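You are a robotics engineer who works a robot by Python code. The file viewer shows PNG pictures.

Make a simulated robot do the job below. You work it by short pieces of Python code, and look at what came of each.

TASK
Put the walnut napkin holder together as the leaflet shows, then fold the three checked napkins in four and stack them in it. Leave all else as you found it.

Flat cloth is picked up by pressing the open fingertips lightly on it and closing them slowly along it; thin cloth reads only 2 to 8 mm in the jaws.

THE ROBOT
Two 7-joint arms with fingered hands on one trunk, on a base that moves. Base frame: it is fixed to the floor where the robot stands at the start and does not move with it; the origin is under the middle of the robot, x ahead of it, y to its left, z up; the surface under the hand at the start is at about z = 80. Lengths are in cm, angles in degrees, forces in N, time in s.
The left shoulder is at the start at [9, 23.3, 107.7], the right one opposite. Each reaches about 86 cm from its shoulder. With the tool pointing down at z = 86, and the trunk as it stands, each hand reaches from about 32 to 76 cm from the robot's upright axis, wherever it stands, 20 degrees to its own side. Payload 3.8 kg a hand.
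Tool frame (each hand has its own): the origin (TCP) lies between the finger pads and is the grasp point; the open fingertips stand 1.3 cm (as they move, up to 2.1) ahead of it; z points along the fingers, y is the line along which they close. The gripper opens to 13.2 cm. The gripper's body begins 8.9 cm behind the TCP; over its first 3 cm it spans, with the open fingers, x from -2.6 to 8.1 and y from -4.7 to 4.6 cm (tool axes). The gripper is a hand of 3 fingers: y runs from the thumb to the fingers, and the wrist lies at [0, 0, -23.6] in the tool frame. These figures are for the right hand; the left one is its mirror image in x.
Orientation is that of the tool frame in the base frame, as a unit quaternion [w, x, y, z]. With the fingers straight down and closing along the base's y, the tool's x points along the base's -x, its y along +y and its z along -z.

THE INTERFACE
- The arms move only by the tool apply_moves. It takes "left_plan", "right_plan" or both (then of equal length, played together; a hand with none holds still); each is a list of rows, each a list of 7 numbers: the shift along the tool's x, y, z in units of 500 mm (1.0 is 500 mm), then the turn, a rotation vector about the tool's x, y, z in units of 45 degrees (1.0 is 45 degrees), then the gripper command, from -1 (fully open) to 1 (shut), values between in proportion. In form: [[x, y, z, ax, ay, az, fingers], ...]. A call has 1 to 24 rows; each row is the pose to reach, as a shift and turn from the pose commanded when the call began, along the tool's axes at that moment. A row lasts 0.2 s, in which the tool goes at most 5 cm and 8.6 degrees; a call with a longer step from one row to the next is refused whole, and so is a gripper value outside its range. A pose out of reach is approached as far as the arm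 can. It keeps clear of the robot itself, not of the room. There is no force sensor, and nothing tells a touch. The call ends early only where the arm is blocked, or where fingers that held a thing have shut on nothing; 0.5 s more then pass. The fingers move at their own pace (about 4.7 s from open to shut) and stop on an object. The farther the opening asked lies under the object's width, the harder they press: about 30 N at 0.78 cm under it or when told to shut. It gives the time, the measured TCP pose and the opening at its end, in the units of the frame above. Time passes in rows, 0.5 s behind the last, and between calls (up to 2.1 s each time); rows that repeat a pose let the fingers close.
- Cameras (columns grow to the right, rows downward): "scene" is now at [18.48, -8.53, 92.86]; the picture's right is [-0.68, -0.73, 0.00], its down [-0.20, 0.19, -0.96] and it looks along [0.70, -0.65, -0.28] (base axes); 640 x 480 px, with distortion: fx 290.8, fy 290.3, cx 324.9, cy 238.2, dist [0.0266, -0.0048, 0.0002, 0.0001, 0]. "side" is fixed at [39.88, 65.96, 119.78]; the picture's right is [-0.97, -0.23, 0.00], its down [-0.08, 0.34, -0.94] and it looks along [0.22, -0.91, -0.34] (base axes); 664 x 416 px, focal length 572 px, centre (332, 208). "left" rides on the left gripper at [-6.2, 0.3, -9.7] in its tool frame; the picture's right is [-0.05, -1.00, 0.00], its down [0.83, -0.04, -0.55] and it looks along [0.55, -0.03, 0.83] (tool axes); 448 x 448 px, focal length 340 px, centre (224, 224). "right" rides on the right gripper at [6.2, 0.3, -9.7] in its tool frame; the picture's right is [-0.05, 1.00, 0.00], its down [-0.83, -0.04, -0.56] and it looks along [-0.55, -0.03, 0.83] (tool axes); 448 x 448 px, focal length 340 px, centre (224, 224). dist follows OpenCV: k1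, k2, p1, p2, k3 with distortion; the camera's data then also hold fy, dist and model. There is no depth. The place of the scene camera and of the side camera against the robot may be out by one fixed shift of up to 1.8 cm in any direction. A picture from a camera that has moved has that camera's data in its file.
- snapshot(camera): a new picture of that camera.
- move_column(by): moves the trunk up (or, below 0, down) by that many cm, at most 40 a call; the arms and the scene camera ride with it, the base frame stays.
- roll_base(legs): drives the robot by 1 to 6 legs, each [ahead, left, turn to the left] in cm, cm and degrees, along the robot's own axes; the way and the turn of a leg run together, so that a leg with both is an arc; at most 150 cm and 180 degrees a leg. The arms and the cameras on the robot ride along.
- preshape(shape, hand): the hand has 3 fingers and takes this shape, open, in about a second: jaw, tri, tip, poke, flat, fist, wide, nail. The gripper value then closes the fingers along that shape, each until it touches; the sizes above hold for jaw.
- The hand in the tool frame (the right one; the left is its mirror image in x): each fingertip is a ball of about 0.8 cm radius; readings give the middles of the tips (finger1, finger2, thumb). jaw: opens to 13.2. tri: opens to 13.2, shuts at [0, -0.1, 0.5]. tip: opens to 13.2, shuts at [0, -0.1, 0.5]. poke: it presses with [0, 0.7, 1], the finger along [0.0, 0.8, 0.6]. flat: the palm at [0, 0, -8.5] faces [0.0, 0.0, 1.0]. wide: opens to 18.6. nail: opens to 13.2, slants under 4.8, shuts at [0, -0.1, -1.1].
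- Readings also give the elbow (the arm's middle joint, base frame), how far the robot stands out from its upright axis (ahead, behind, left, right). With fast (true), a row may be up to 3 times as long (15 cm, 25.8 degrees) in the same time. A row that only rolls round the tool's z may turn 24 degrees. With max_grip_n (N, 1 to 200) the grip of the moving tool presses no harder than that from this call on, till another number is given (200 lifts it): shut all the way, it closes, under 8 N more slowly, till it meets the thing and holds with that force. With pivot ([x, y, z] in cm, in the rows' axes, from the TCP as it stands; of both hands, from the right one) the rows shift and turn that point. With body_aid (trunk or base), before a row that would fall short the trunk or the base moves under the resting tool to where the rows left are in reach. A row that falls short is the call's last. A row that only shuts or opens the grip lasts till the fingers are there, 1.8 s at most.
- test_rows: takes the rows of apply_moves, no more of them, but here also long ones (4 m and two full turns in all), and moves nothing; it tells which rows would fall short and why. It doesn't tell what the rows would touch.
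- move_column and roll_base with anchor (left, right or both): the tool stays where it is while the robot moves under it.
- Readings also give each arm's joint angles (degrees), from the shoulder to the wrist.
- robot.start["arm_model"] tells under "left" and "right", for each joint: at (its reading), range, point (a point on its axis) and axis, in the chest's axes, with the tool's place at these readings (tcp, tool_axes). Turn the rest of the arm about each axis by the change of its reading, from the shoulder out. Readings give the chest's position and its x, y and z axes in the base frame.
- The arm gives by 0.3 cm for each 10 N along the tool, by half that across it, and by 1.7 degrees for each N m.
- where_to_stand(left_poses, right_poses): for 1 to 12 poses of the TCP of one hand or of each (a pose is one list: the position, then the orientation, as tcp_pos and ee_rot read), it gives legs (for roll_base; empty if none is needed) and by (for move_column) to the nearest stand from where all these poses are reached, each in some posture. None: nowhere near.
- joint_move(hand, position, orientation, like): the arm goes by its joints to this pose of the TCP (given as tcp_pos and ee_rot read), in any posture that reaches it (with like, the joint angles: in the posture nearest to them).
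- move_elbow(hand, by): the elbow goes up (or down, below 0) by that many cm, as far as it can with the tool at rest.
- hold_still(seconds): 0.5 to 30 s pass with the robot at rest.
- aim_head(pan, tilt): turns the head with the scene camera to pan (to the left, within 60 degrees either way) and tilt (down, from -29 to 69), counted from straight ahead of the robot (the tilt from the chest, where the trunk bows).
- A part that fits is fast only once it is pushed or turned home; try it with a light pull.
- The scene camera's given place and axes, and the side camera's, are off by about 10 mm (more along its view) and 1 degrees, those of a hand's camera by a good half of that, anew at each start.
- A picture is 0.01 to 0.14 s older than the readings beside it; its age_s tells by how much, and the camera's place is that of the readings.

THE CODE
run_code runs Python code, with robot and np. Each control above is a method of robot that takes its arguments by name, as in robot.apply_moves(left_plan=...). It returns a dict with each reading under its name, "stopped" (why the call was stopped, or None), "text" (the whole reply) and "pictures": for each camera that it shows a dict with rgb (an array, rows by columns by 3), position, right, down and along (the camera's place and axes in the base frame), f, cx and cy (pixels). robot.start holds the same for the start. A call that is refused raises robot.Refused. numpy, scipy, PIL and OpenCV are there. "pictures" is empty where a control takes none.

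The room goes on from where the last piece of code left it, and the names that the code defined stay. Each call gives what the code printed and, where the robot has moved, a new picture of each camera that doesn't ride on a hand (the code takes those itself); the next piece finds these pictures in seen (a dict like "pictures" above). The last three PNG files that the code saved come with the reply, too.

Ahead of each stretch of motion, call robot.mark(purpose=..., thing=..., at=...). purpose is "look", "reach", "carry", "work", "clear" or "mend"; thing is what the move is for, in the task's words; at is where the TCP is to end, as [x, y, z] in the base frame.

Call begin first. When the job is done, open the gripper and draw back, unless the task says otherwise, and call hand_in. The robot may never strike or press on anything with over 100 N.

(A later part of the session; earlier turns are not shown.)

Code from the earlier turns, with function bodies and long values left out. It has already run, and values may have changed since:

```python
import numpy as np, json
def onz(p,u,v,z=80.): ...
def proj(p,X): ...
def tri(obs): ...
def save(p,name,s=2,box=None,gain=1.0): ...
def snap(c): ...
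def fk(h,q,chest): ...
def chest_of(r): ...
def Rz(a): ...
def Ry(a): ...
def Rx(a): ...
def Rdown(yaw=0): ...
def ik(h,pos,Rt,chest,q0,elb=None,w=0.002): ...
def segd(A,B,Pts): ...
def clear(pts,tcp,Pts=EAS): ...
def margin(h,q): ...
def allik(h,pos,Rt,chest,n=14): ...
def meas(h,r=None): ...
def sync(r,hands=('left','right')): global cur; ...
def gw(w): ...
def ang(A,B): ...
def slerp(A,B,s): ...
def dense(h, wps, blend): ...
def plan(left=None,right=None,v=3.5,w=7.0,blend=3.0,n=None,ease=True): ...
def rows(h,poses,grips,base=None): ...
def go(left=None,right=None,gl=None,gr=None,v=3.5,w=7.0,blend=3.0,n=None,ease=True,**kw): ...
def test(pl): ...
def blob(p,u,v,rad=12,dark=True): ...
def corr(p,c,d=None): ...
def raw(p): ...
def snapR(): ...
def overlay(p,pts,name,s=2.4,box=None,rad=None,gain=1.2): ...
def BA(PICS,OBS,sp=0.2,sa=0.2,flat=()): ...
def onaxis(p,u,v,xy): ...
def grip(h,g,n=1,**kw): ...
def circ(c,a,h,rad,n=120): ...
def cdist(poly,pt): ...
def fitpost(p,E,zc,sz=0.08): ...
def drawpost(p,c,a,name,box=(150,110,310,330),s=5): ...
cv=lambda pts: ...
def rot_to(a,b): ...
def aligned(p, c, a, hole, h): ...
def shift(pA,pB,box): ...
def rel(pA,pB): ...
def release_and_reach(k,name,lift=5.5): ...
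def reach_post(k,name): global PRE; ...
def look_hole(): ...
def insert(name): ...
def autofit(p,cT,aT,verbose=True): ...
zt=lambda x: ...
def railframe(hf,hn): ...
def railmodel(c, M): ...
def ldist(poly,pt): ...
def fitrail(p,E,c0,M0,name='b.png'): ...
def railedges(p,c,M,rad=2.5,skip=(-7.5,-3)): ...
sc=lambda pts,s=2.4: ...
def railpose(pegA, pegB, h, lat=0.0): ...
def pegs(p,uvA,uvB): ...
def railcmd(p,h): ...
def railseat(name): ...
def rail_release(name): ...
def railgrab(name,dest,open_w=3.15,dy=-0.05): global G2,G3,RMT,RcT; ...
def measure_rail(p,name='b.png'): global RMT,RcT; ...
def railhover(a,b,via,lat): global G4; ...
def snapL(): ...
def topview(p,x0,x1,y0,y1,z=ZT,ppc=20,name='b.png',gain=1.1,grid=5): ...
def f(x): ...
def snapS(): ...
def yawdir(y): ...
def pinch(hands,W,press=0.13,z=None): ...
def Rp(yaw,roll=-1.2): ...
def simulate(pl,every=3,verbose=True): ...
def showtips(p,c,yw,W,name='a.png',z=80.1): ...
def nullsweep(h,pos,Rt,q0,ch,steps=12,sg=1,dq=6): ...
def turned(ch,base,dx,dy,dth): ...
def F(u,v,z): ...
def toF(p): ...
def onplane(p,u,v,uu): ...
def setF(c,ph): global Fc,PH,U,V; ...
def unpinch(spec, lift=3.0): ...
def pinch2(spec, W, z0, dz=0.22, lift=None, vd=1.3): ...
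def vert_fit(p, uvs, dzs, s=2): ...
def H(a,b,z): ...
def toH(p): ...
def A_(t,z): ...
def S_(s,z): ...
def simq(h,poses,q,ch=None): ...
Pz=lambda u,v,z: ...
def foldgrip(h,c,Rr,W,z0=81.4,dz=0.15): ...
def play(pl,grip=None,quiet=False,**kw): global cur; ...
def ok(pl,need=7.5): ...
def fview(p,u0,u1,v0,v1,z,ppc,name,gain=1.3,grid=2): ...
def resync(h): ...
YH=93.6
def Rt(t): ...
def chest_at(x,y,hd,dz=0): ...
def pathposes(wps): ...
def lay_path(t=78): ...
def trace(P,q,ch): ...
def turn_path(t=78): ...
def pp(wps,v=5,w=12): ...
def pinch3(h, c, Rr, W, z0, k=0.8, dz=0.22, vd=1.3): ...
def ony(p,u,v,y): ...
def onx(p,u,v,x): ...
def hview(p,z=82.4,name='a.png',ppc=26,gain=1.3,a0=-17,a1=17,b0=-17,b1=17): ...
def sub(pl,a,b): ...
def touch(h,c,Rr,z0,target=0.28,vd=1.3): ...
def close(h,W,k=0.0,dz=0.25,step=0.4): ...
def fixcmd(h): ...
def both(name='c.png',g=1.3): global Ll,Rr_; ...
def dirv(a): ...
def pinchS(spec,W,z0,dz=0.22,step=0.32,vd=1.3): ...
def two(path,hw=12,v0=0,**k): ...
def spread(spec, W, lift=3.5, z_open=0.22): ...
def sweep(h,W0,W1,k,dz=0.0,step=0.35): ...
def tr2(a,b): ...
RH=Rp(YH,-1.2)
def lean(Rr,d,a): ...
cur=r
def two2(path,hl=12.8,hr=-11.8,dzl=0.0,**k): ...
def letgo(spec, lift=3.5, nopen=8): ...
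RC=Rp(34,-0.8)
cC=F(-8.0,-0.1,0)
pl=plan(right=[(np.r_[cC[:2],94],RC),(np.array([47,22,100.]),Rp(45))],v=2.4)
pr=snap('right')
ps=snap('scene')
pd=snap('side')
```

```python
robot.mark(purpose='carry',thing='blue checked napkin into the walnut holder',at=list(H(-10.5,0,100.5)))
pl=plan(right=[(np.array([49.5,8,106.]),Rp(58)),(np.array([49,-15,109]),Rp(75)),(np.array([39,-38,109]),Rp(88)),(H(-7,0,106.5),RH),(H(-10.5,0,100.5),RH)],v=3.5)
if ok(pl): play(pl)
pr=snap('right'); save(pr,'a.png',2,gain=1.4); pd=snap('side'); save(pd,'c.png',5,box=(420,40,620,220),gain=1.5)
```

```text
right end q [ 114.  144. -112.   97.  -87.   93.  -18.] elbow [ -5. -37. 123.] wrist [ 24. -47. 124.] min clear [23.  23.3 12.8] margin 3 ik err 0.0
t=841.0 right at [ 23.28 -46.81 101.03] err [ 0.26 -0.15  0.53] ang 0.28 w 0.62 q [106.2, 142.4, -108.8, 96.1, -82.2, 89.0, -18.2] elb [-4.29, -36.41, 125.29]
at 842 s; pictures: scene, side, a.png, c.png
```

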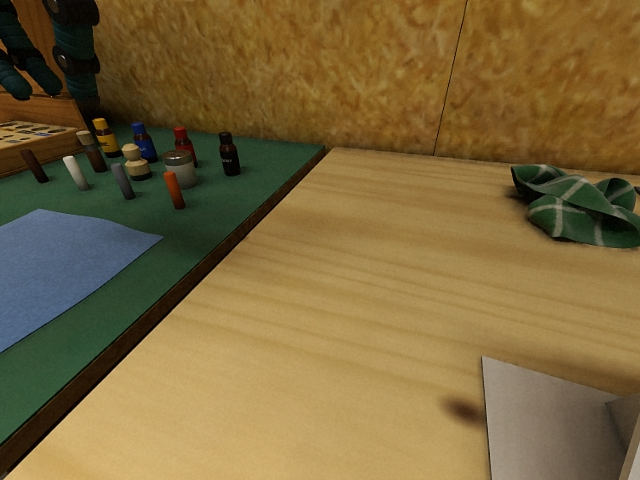

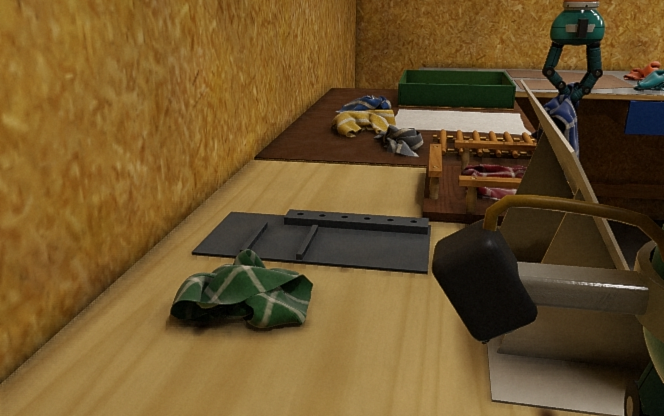

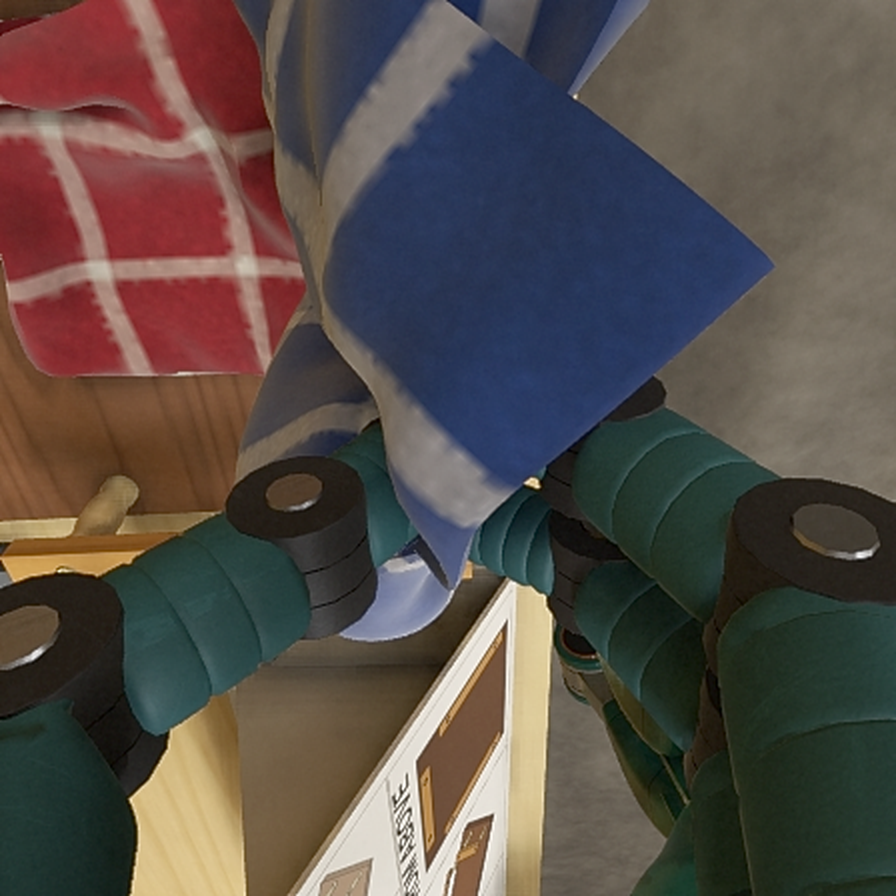

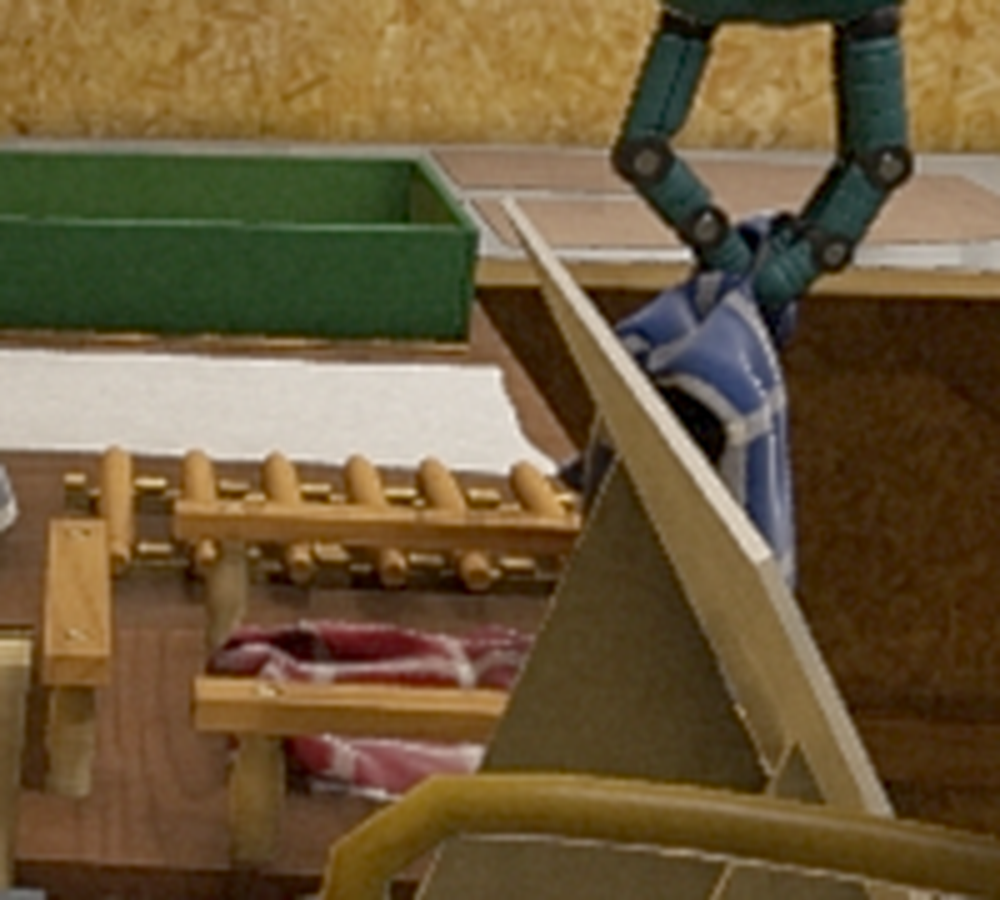

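```python
RHt=Rp(YH,20)
pl=plan(right=[(H(0,-0.3,101),RH),(H(7.3,-0.3,99.5),RH),(H(7.0,-0.3,96.6),RH),(H(3.5,-0.3,92.6),Rp(YH,4)),(H(-0.5,-0.3,88.7),Rp(YH,11)),(H(-3.6,-0.3,86.2),Rp(YH,17)),(H(-5,-0.3,85.1),RHt),(H(-10,-0.3,85.3),Rp(YH,5))],v=1.8,blend=1.2)
print(ok(pl))
robot.mark(purpose='carry',thing='blue checked napkin: lay it on the red one',at=list(H(7.3,-0.3,99)))
pl=plan(right=[(H(0,-0.3,101),RH),(H(7.3,-0.3,99.3),RH)],v=2.6)
if ok(pl): play(pl)
pr=snap('right'); save(pr,'a.png',2,gain=1.4); pd=snap('side'); save(pd,'c.png',6,box=(400,70,560,220),gain=1.5)
```

```text
right end q [  95.  132. -136.   95.  -70.   45.  -24.] elbow [  0. -37. 127.] wrist [ 21. -47. 109.] min clear [27.8 23.3 21.9] margin 5 ik err 0.01
True
right end q [ 108.  108. -125.   67.  -65.   77.  -20.] elbow [ 14. -35. 129.] wrist [ 41. -46. 123.] min clear [27.9 25.2 22.3] margin 6 ik err 0.0
t=844.8 right at [ 41.02 -45.88  99.62] err [ 0.22 -0.04  0.32] ang 0.25 w 0.62 q [103.1, 108.2, -119.7, 67.0, -65.5, 77.7, -19.3] elb [14.0, -35.21, 128.79]
at 845 s; pictures: scene, side, a.png, c.png
```

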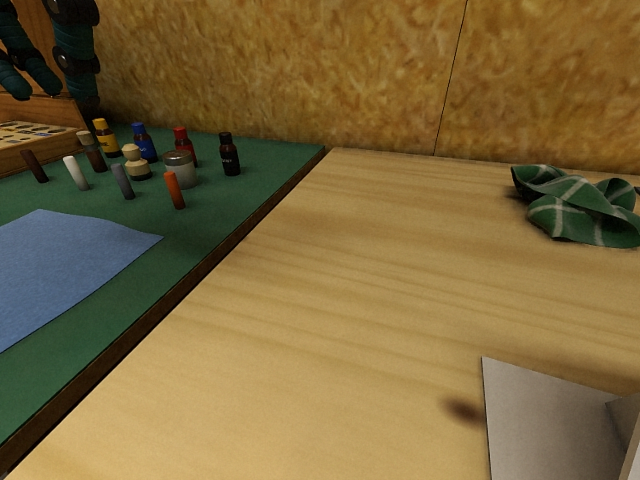

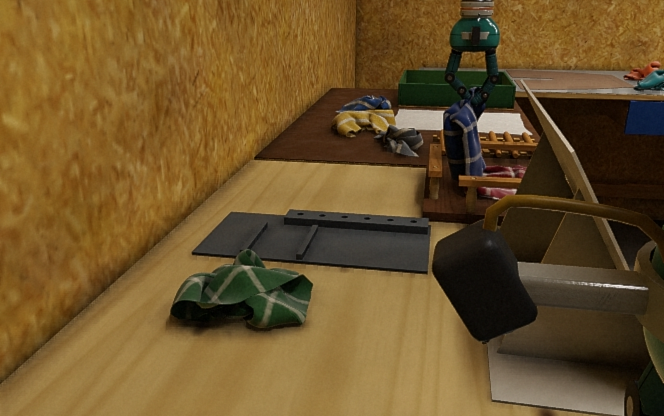

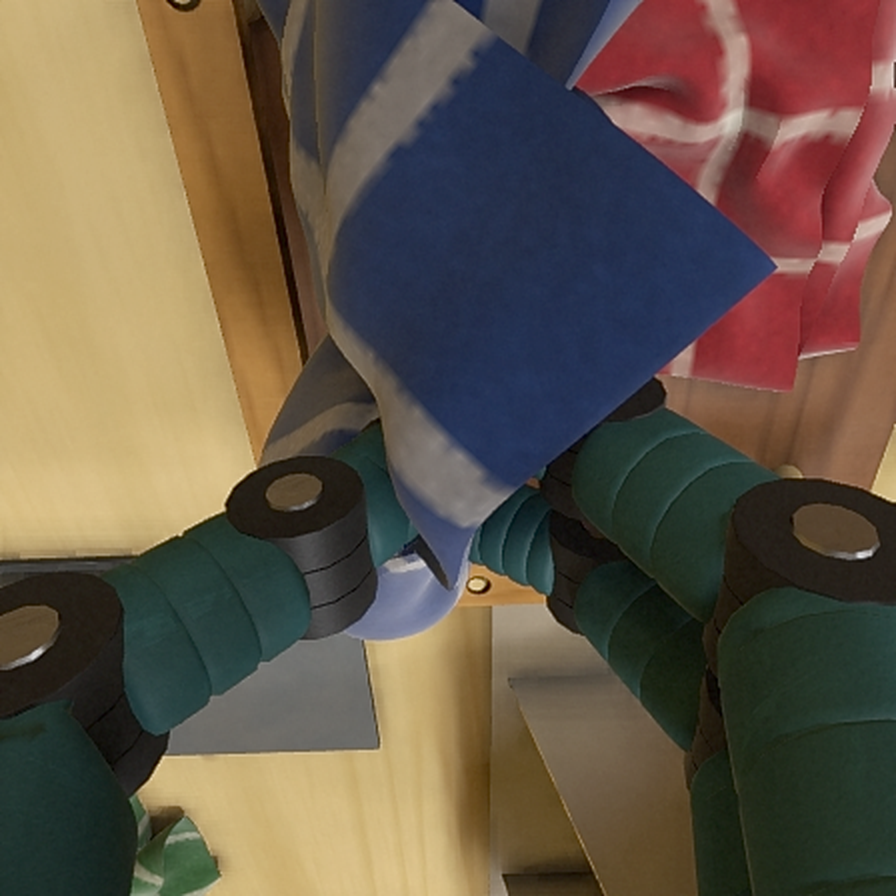

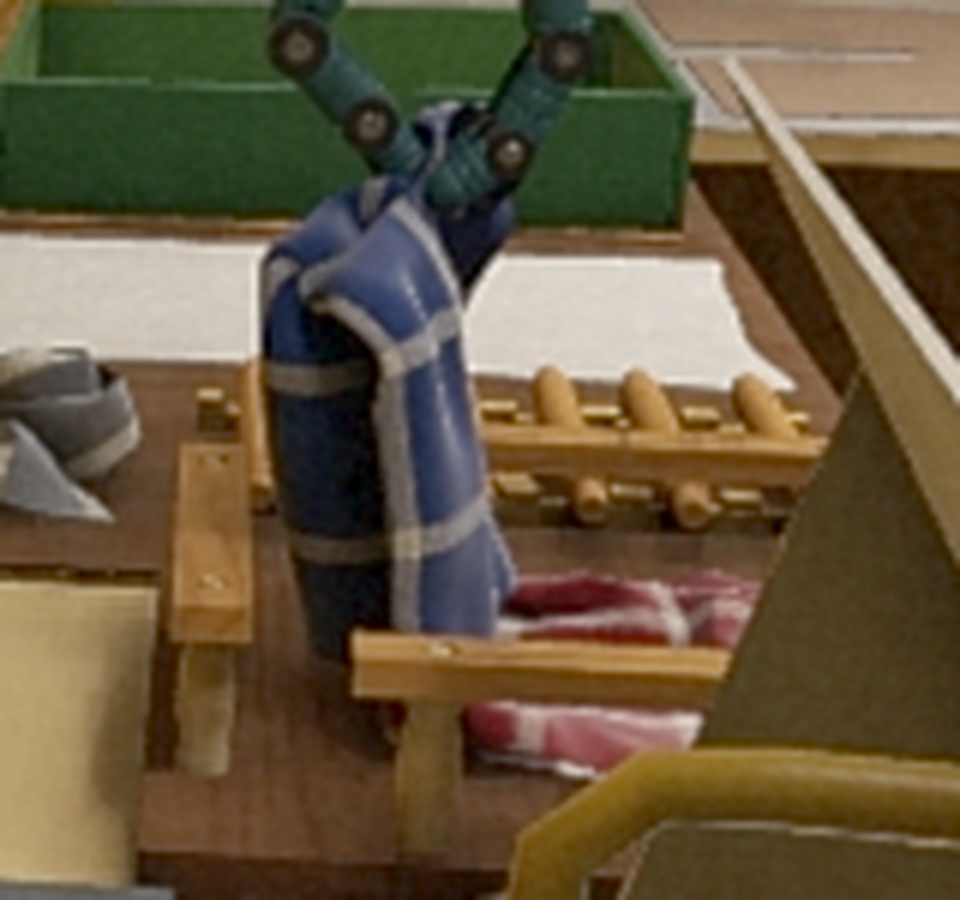

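```python
pl=plan(right=[(H(8.0,-0.3,101.3),RH)],v=1.2); pl['right']+=[pl['right'][-1]]*2
play(pl)
pd=snap('side'); save(pd,'c.png',6,box=(400,70,560,220),gain=1.5)
print([proj(pd,H(8,-0.3,z)) for z in (101.6,87)])
```

```text
t=846.5 right at [ 41.74 -45.79 101.63] err [0.24 0.01 0.33] ang 0.25 w 0.62 q [104.3, 107.3, -117.6, 64.7, -66.4, 81.3, -19.5] elb [14.51, -34.88, 129.0]
[array([[460.29, 100.05]]), array([[454.62, 173.72]])]
at 847 s; pictures: scene, side, c.png
```

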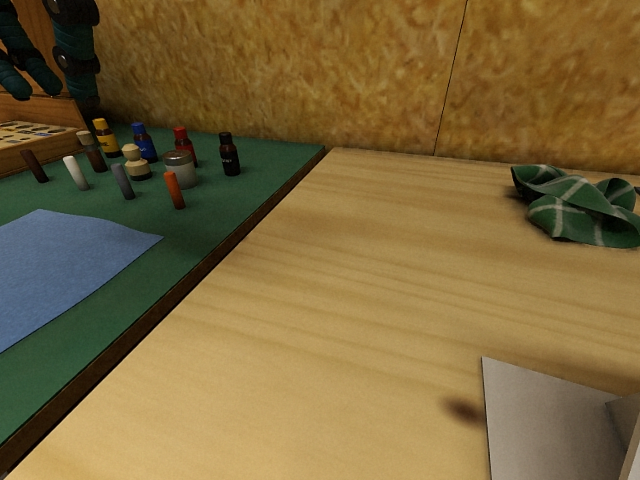

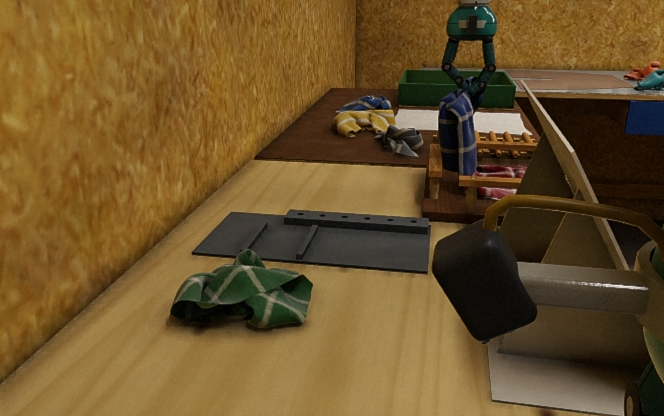

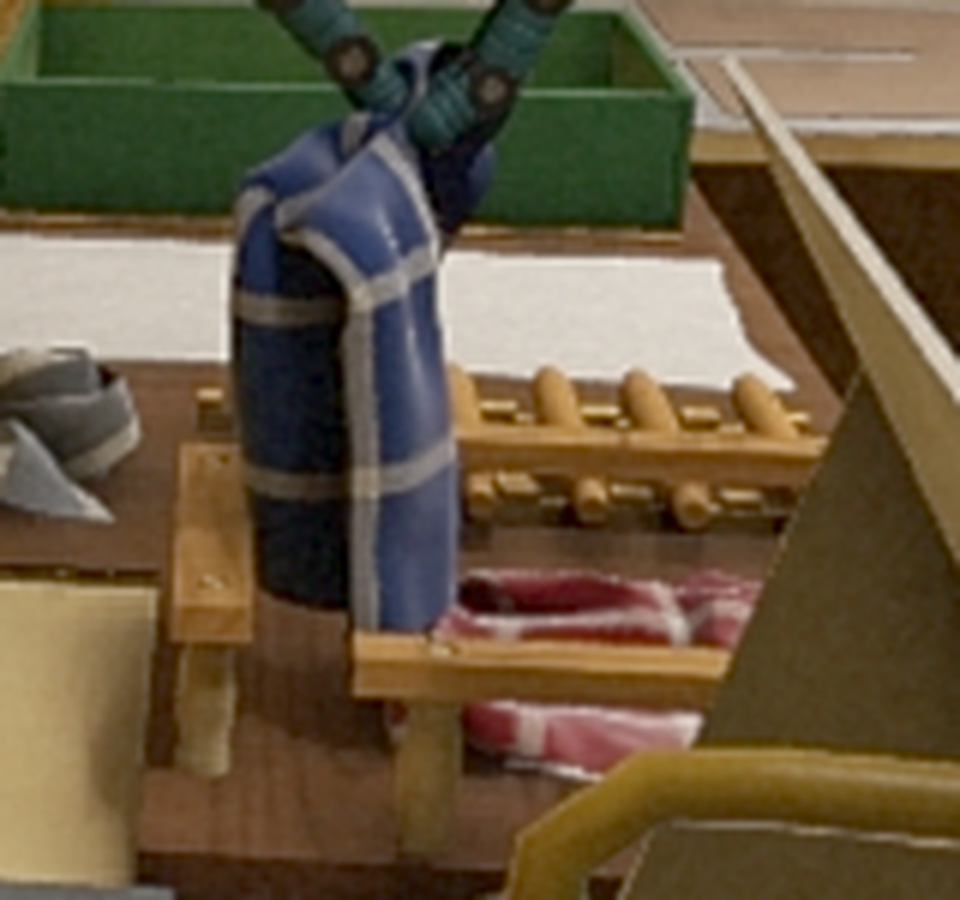

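```python
robot.mark(purpose='carry',thing='blue checked napkin: lay it on the red one',at=list(H(-5,-0.3,85.4)))
pl=plan(right=[(H(7.6,-0.3,98.6),RH),(H(6.2,-0.3,95.8),Rp(YH,1)),(H(3.0,-0.3,92.3),Rp(YH,5)),(H(-0.7,-0.3,88.7),Rp(YH,11)),(H(-3.6,-0.3,86.2),Rp(YH,17)),(H(-5,-0.3,85.1),RHt)],v=1.7,blend=1.2)
if ok(pl): play(pl)
pr=snap('right'); save(pr,'a.png',2,gain=1.4); pd=snap('side'); save(pd,'c.png',6,box=(410,90,570,230),gain=1.5); print(toH(meas('right')[0]))
```

```text
right end q [ 100.  133. -142.   94.  -61.   31.  -33.] elbow [ -0. -37. 126.] wrist [ 20. -47. 107.] min clear [27.6 23.3 22.1] margin 5 ik err 0.0
t=851.2 right at [ 28.63 -46.79  85.6 ] err [ 0.1  -0.18  0.5 ] ang 0.25 w 0.6 q [86.6, 128.7, -135.2, 94.9, -46.9, 26.4, -42.2] elb [1.7, -36.8, 128.59]
[-4.9 -0.5 85.6]
at 852 s; pictures: scene, side, a.png, c.png
```

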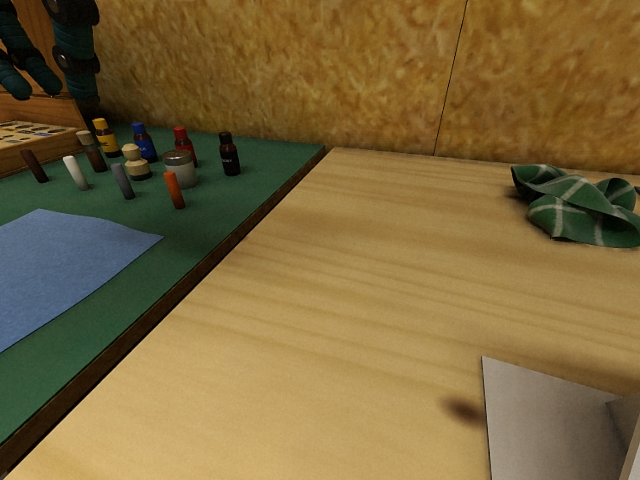

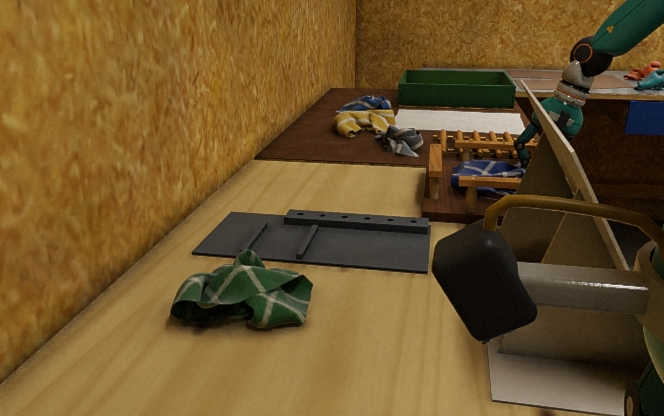

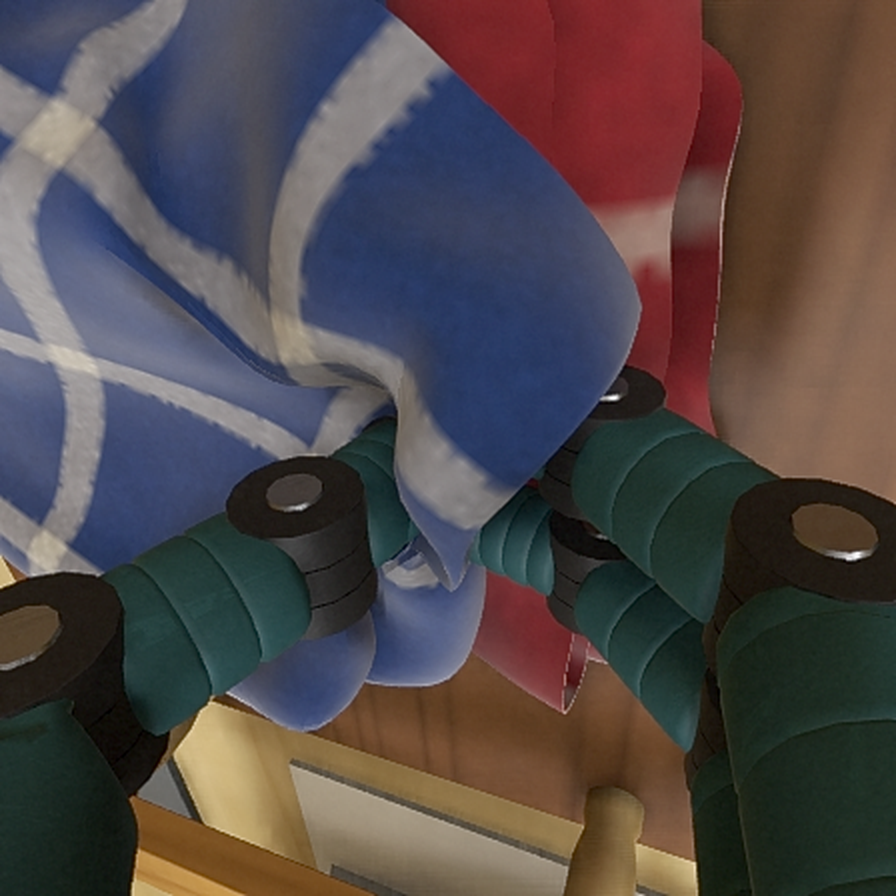

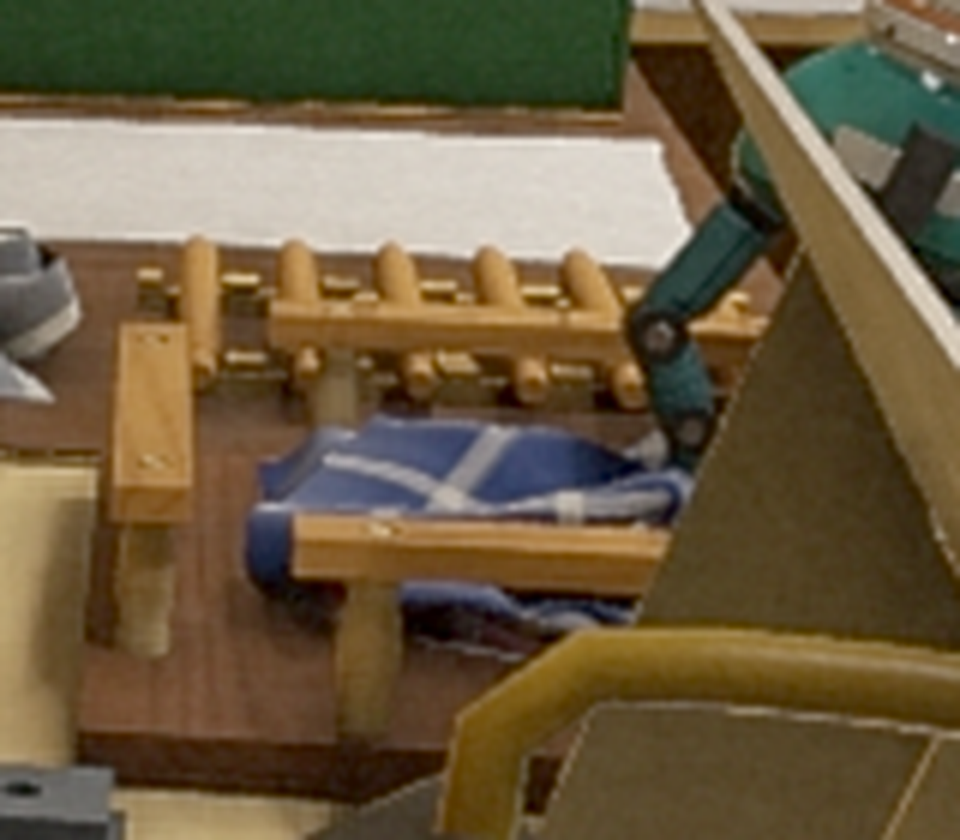

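```python
robot.mark(purpose='clear',thing='blue checked napkin in the holder',at=list(H(-2,-3,103)))
A_l=[(-5.7,84.9,20,1),(-6.3,84.8,20,1),(-6.4,84.8,20,gw(1.3)),(-6.7,84.8,20,gw(1.8)),(-7.1,84.85,19,gw(2.3)),(-7.8,84.9,17,gw(2.6)),(-8.8,84.9,14,gw(2.6)),(-9.8,84.9,11,gw(2.6)),(-10.8,85.0,8,gw(2.6)),(-11.5,85.6,6,gw(2.6)),(-11.6,87.2,4,gw(2.6)),(-11,90,2,gw(2.6))]
pl={'right':[(H(a_,-0.3,z_),Rp(YH,t_)) for a_,z_,t_,g_ in A_l]}
if ok(pl):
    play(pl,{'right':[x[3] for x in A_l]})
    pl=plan(right=[(H(-7,-1.5,97),RH),(H(0,-4,104),RH)],v=3.5)
    if ok(pl): play(pl,{'right':gw(4.2)})
pr=snap('right'); save(pr,'a.png',2,gain=1.2); hview(pr,84,'b.png'); pd=snap('side'); save(pd,'c.png',6,box=(410,90,570,230),gain=1.4)
```

```text
right end q [  70.  132. -114.   98.  -61.   48.  -27.] elbow [  1. -36. 132.] wrist [ 22. -47. 114.] min clear [29.6 25.3 21.8] margin 9 ik err 0.01
t=856.2 right at [ 22.75 -47.05  90.55] err [ 0.21 -0.06  0.55] ang 0.26 w 2.55 q [69.9, 132.1, -113.3, 98.0, -60.9, 48.4, -26.8] elb [0.8, -35.49, 132.0]
right end q [ 73. 120. -88.  70. -64.  83. -26.] elbow [  8. -36. 131.] wrist [ 34. -50. 128.] min clear [29.6 26.2 22.3] margin 15 ik err 0.0
t=858.1 right at [ 33.89 -50.   104.49] err [ 0.14 -0.01  0.49] ang 0.39 w 4.1 q [69.5, 119.9, -85.0, 70.2, -63.2, 82.9, -26.7] elb [8.01, -35.9, 130.81]
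at 858 s; pictures: scene, side, a.png, b.png, c.png
```

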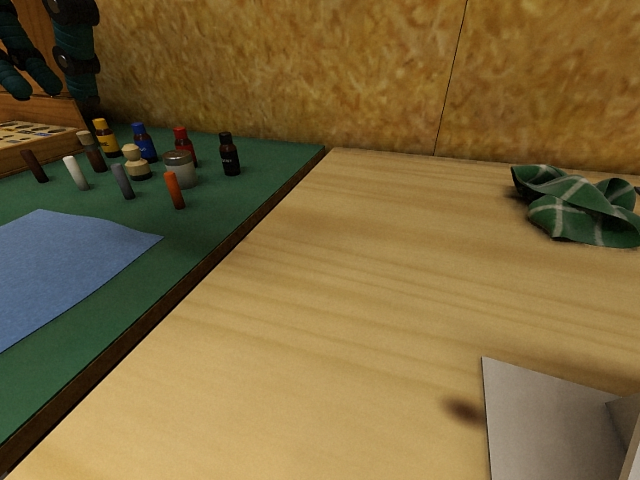

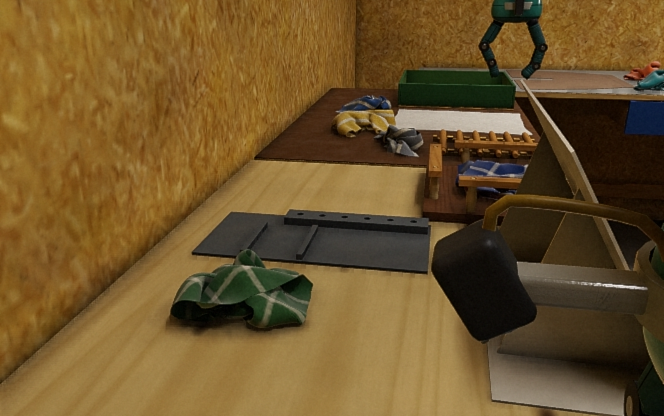

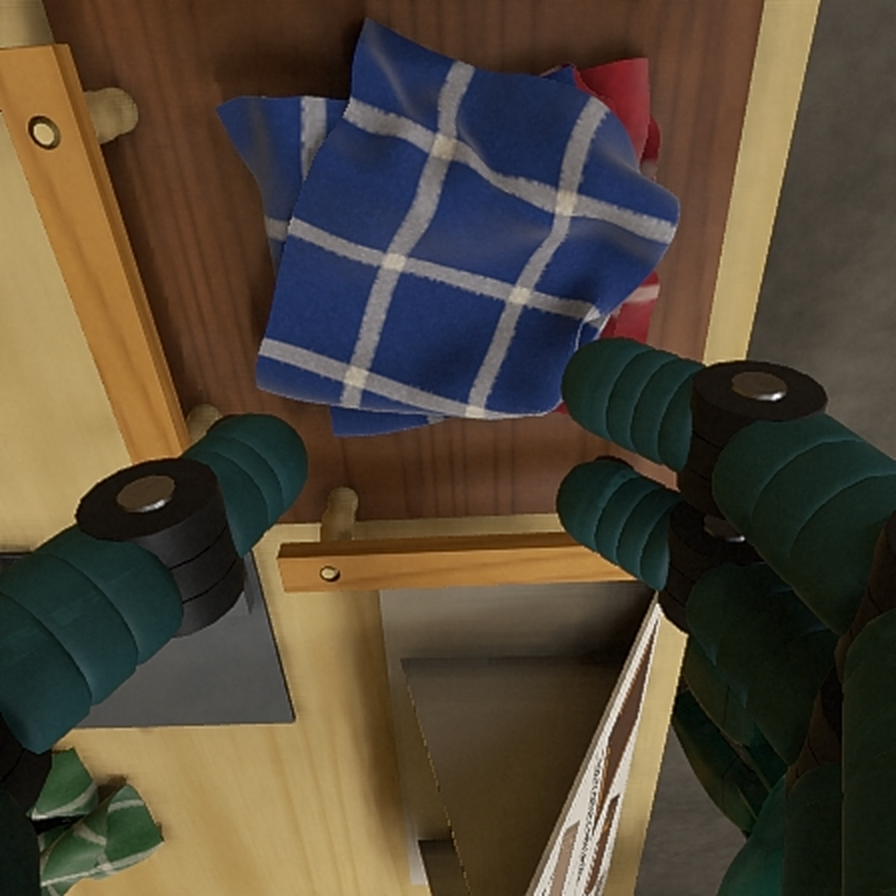

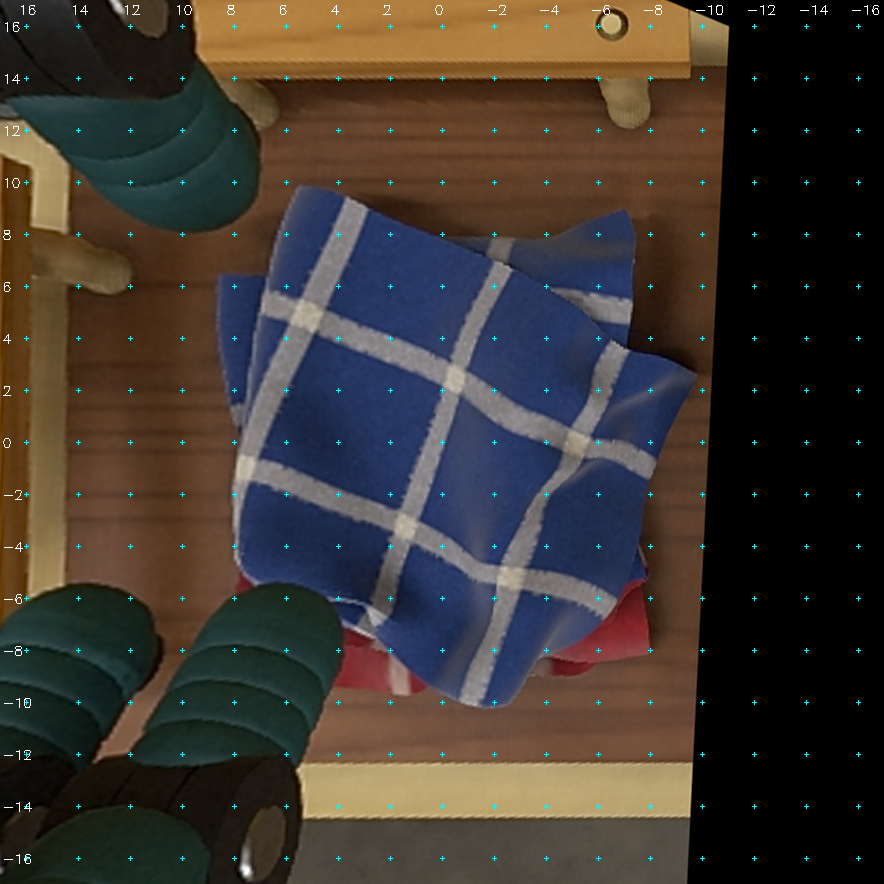

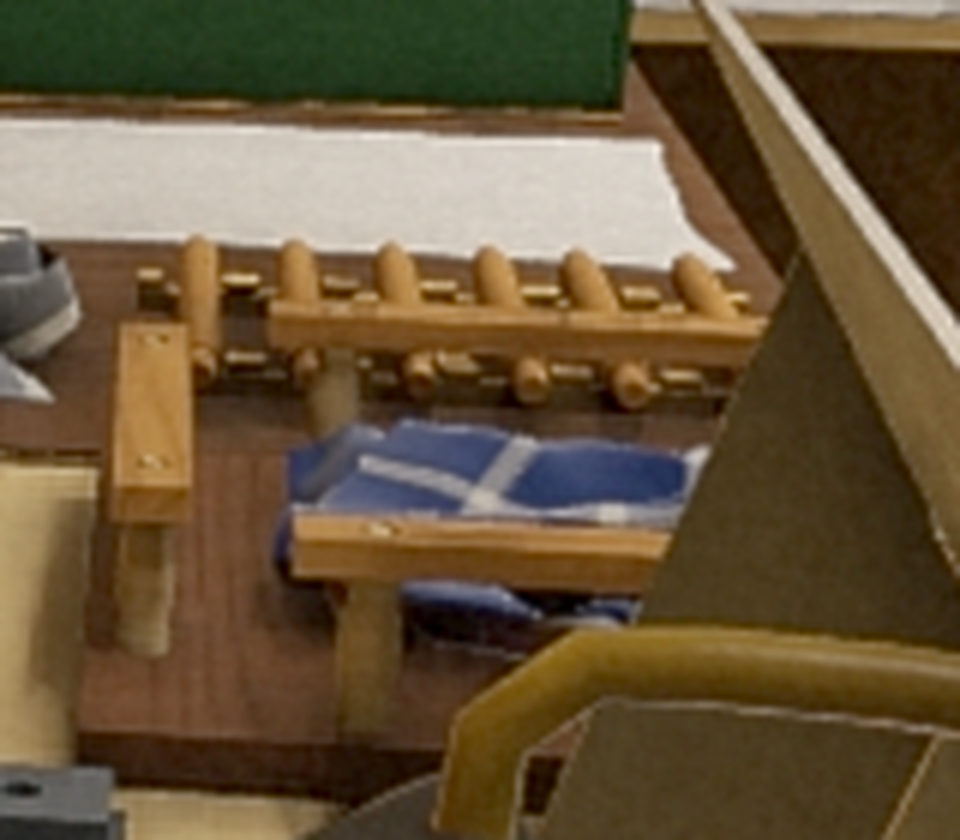

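```python
pr1=pr; print(toH(pr1['position']))
robot.mark(purpose='mend',thing='blue checked napkin: square its top corner',at=list(H(2,-8.3,85)))
pl=plan(right=[(H(2,-7.5,92.5),RH)],v=3.0)
if ok(pl): play(pl)
pr=snap('right'); save(pr,'a.png',2.2,gain=1.4); save(pr1,'b.png',4,box=(90,0,350,150),gain=1.5)
```

```text
[ -0.  -10.3 114.3]
right end q [ 61. 106. -99.  56. -49.  68. -37.] elbow [ 14. -36. 126.] wrist [ 36. -53. 116.] min clear [26.3 25.5 26.9] margin 28 ik err 0.0
t=860.3 right at [ 36.1  -53.45  92.98] err [ 0.13 -0.09  0.48] ang 0.39 w 4.12 q [59.6, 106.1, -96.0, 55.8, -50.0, 68.0, -37.3] elb [14.29, -35.78, 126.18]
at 860 s; pictures: scene, side, a.png, b.png
```

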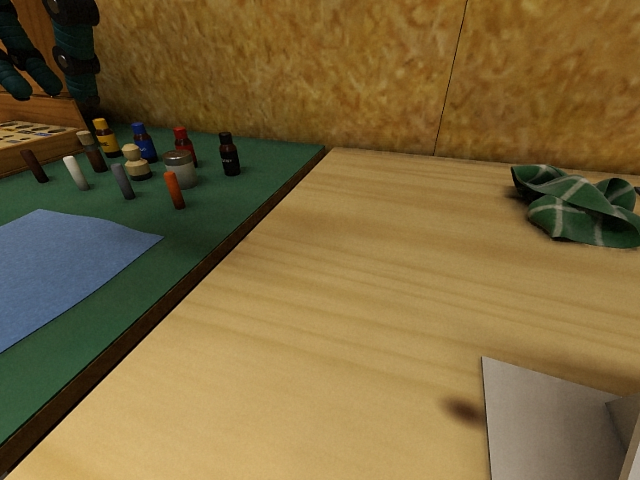

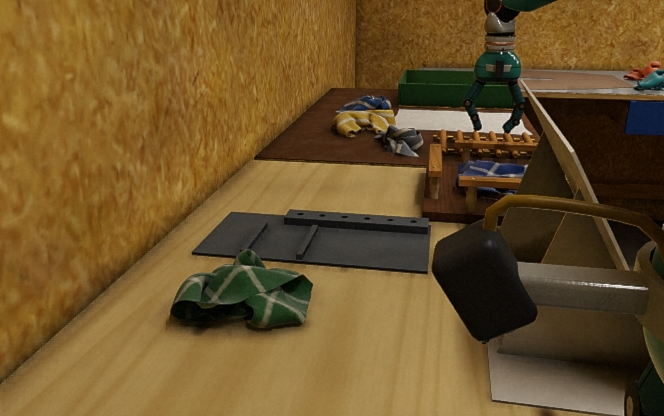

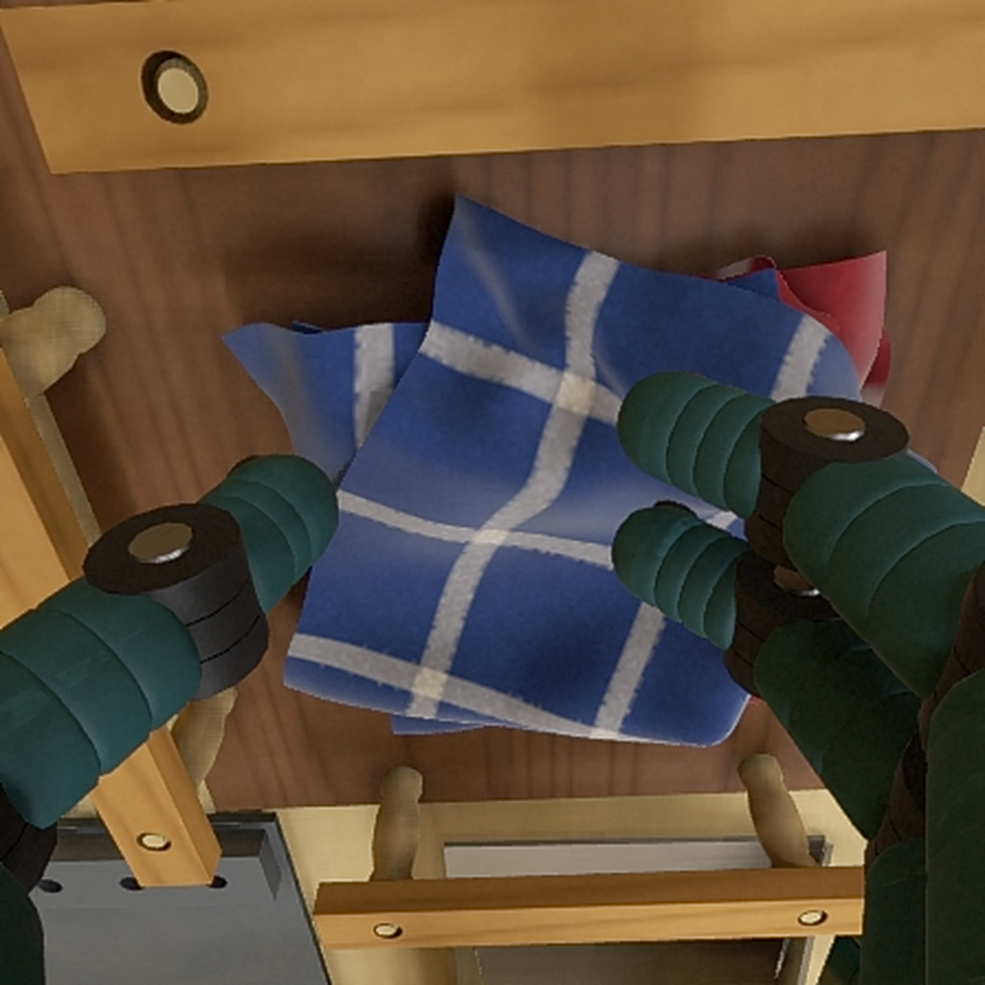

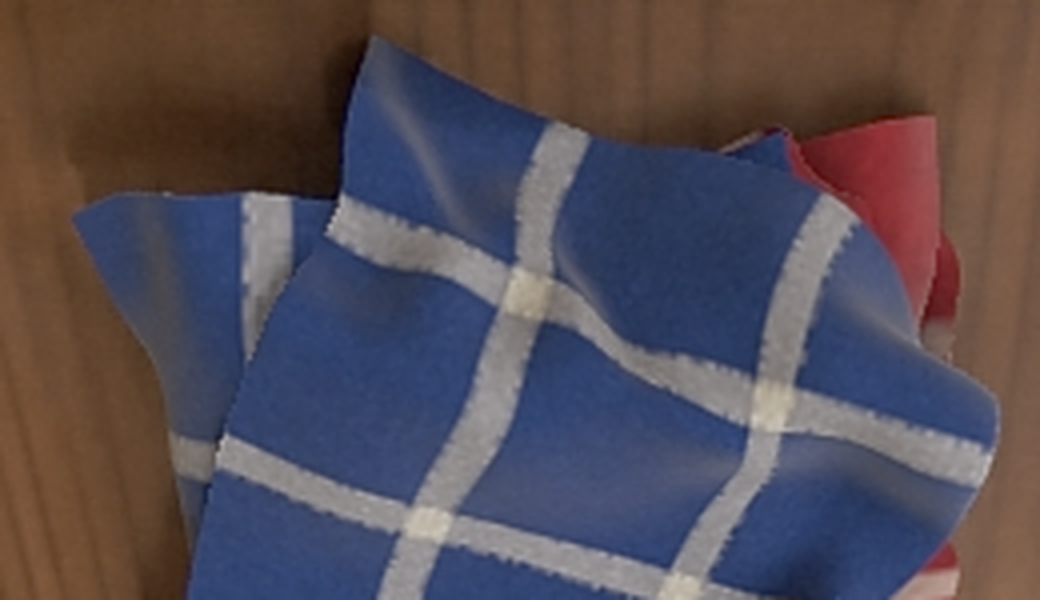

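```python
def b1(px): return (pr1,90+px[0]/4,px[1]/4)
def b2(px): return (pr,px[0]/2.2,px[1]/2.2)
for nm,p1,p2 in [('top tip',(374,37),(457,194)),('end edge/line',(337,217),(425,338)),('open edge/line',(570,126),(602,257)),('cross',(529,295),(576,393)),('cross2',(428,523),(487,537)),('end/line2',(218,453),(337,502)),('L2 tip',(73,217),(222,338)),('L2 line edge',(268,194),(374,324)),('red corner',(935,117),(885,251)),('open edge/line2',(840,205),(820,320)),('inner blue',(783,135),(773,270))]:
    X_,e_=tri([b1(p1),b2(p2)]); print(nm,toH(X_),e_)
print(toH(onz(pr,293/2.2,321/2.2,83.5)))
```

```text
top tip [ 2.7 -9.7 82.6] [0.04, 0.04]
end edge/line [ 3.6 -6.9 85.1] [0.09, 0.09]
open edge/line [-1.1 -8.  82.8] [0.08, 0.08]
cross [-0.1 -5.3 85.4] [0.04, 0.04]
cross2 [ 2.4 -0.9 85.5] [0.1, 0.1]
end/line2 [ 6.4 -2.8 86.2] [0.02, 0.02]
L2 tip [ 8.6 -7.2 85.2] [0.06, 0.06]
L2 line edge [ 4.8 -7.4 85.2] [0.07, 0.07]
red corner [-8.4 -7.8 83. ] [0.03, 0.03]
open edge/line2 [-6.4 -6.5 84.4] [0.03, 0.03]
inner blue [-5.2 -7.7 83.8] [0.03, 0.03]
[ 7.3 -6.9 83.5]
at 860 s; pictures: none, as the robot has not moved
```

```python
print('right rail inner top edge',[toH(onz(pr,px[0]/2.2,px[1]/2.2,88.4)) for px in [(52,172),(500,152),(980,130)]])
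print('back rail end',[toH(onz(pr1,px[0]/2,px[1]/2,88.4)) for px in [(50,45),(70,45)]])
Rm=lean(Rp(YH,15),YH-180,15); off=Rm@np.array([-1.2,0.6,0.3])
def tcp_for(a_,b_,z_): return H(a_,b_,z_)-off
for a_ in (1.8,7.0):
    t_=tcp_for(a_,-8.8,83.25)
    print('tcp',toH(t_),[toH(t_+Rm@np.array(v_)) for v_ in [(1.2,0.6,0.3),(0,-0.5,0.1),(2.3,3.6,-4.3),(2.3,1,-2),(0,-4.7,-4.3),(1,-4.7,-4.3),(2.8,0,-9),(8.1,0,-9)]])
pl=plan(right=[(tcp_for(1.8,-8.8,87),Rm),(tcp_for(1.8,-8.8,82.6),Rm),(tcp_for(7,-8.6,82.6),Rm)]); print(ok(pl))
```

```text
right rail inner top edge [array([  9.7, -11.6,  88.4]), array([  1.7, -11.6,  88.4]), array([ -6.7, -11.5,  88.4])]
back rail end [array([12.5, -9.6, 88.4]), array([11.9, -9.6, 88.4])]
tcp [ 2.3 -9.8 84. ] [array([  1.8, -11.1,  83.9]), array([ 2.8, -9.8, 84. ]), array([ -2.3, -11.2,  87.7]), array([  0.8, -11.6,  86.2]), array([ 5.7, -8.5, 89.2]), array([ 5.7, -9.4, 89.4]), array([ -0. , -10.3,  93.1]), array([ -0. , -15.4,  94.5])]
tcp [ 7.5 -9.8 84. ] [array([  7. , -11.1,  83.9]), array([ 8. , -9.8, 84. ]), array([  2.9, -11.2,  87.7]), array([  6. , -11.6,  86.2]), array([10.9, -8.5, 89.2]), array([10.9, -9.4, 89.4]), array([  5.2, -10.3,  93.1]), array([  5.2, -15.4,  94.5])]
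right end q [  53.  101. -103.   65.  -51.   28.  -30.] elbow [ 16. -36. 123.] wrist [ 35. -50. 105.] min clear [24.3 21.2 26.2] margin 35 ik err 0.0
True
at 860 s; pictures: scene, side
```

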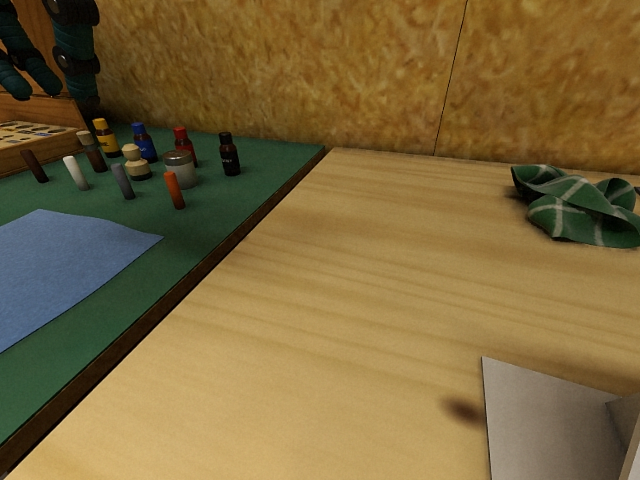

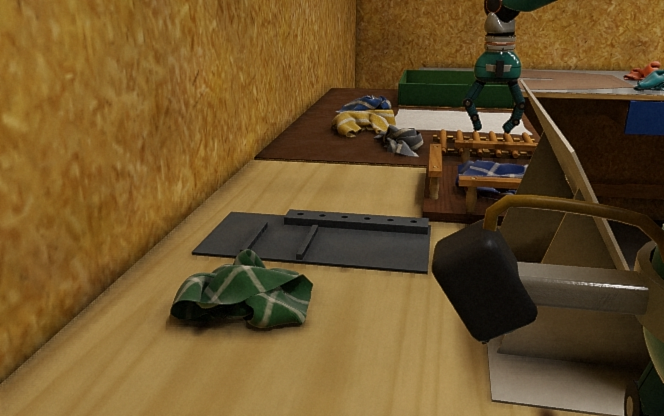

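```python
Rm=lean(Rp(YH,-18),YH-180,8); off=Rm@np.array([0,-5.35,0.4])
for a_ in (1.9,7.0):
    t_=tcp_for(a_,-8.8,83.25)
    print('tcp',toH(t_),[toH(t_+Rm@np.array(v_)) for v_ in [(2.3,5.35,0.5),(-1.2,5.35,0.5),(2.3,6.5,-4.3),(0,-8.0,-4.3),(1,-7,-4.3),(2.8,0,-9),(8.1,0,-9)]])
if ok(plan(right=[(tcp_for(1.9,-8.6,88),Rm),(tcp_for(1.9,-8.8,82.5),Rm),(tcp_for(7,-8.7,82.5),Rm)])):
    pl=plan(right=[(tcp_for(1.9,-8.2,90),Rm),(tcp_for(1.9,-8.6,86.3),Rm)],v=1.2,w=4,blend=1); play(pl,{'right':gw(9)})
    p,Rr=meas('right'); print([toH(p+Rr@np.array(t_)) for t_ in cur['right_fingertips']])
pr=snap('right'); overlay(pr,[H(1.9,-8.8,83.2),H(7,-8.7,82.5)],'a.png',2.2,None,0.8,1.4)
```

```text
tcp [-3.1 -8.5 85.3] [array([ -8.3, -10.6,  86.8]), array([-8.3, -7.2, 86.3]), array([-7.9, -9.9, 91.6]), array([ 5.9, -8.3, 86.9]), array([ 4.9, -9.2, 87.3]), array([ -0.3, -10.1,  94.1]), array([ -0.3, -15.3,  94.9])]
tcp [ 2.  -8.5 85.3] [array([ -3.2, -10.6,  86.8]), array([-3.2, -7.2, 86.3]), array([-2.8, -9.9, 91.6]), array([11. , -8.3, 86.9]), array([10. , -9.2, 87.3]), array([  4.8, -10.1,  94.1]), array([  4.8, -15.3,  94.9])]
right end q [  56.   85. -100.   36.  -60.   74.  -32.] elbow [ 22. -33. 118.] wrist [ 43. -51. 107.] min clear [16.8 16.1 28.3] margin 34 ik err 0.01
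t=863.2 right at [ 31.08 -54.61  88.84] err [ 0.12 -0.12  0.53] ang 0.32 w 8.95 q [61.7, 101.1, -104.0, 58.0, -63.8, 70.7, -26.1] elb [16.3, -35.42, 124.49]
[array([-8.1, -9.5, 90.1]), array([-8.1, -7.1, 89.8]), array([ 2.1, -8.8, 86.9])]
at 863 s; pictures: scene, side, a.png
```

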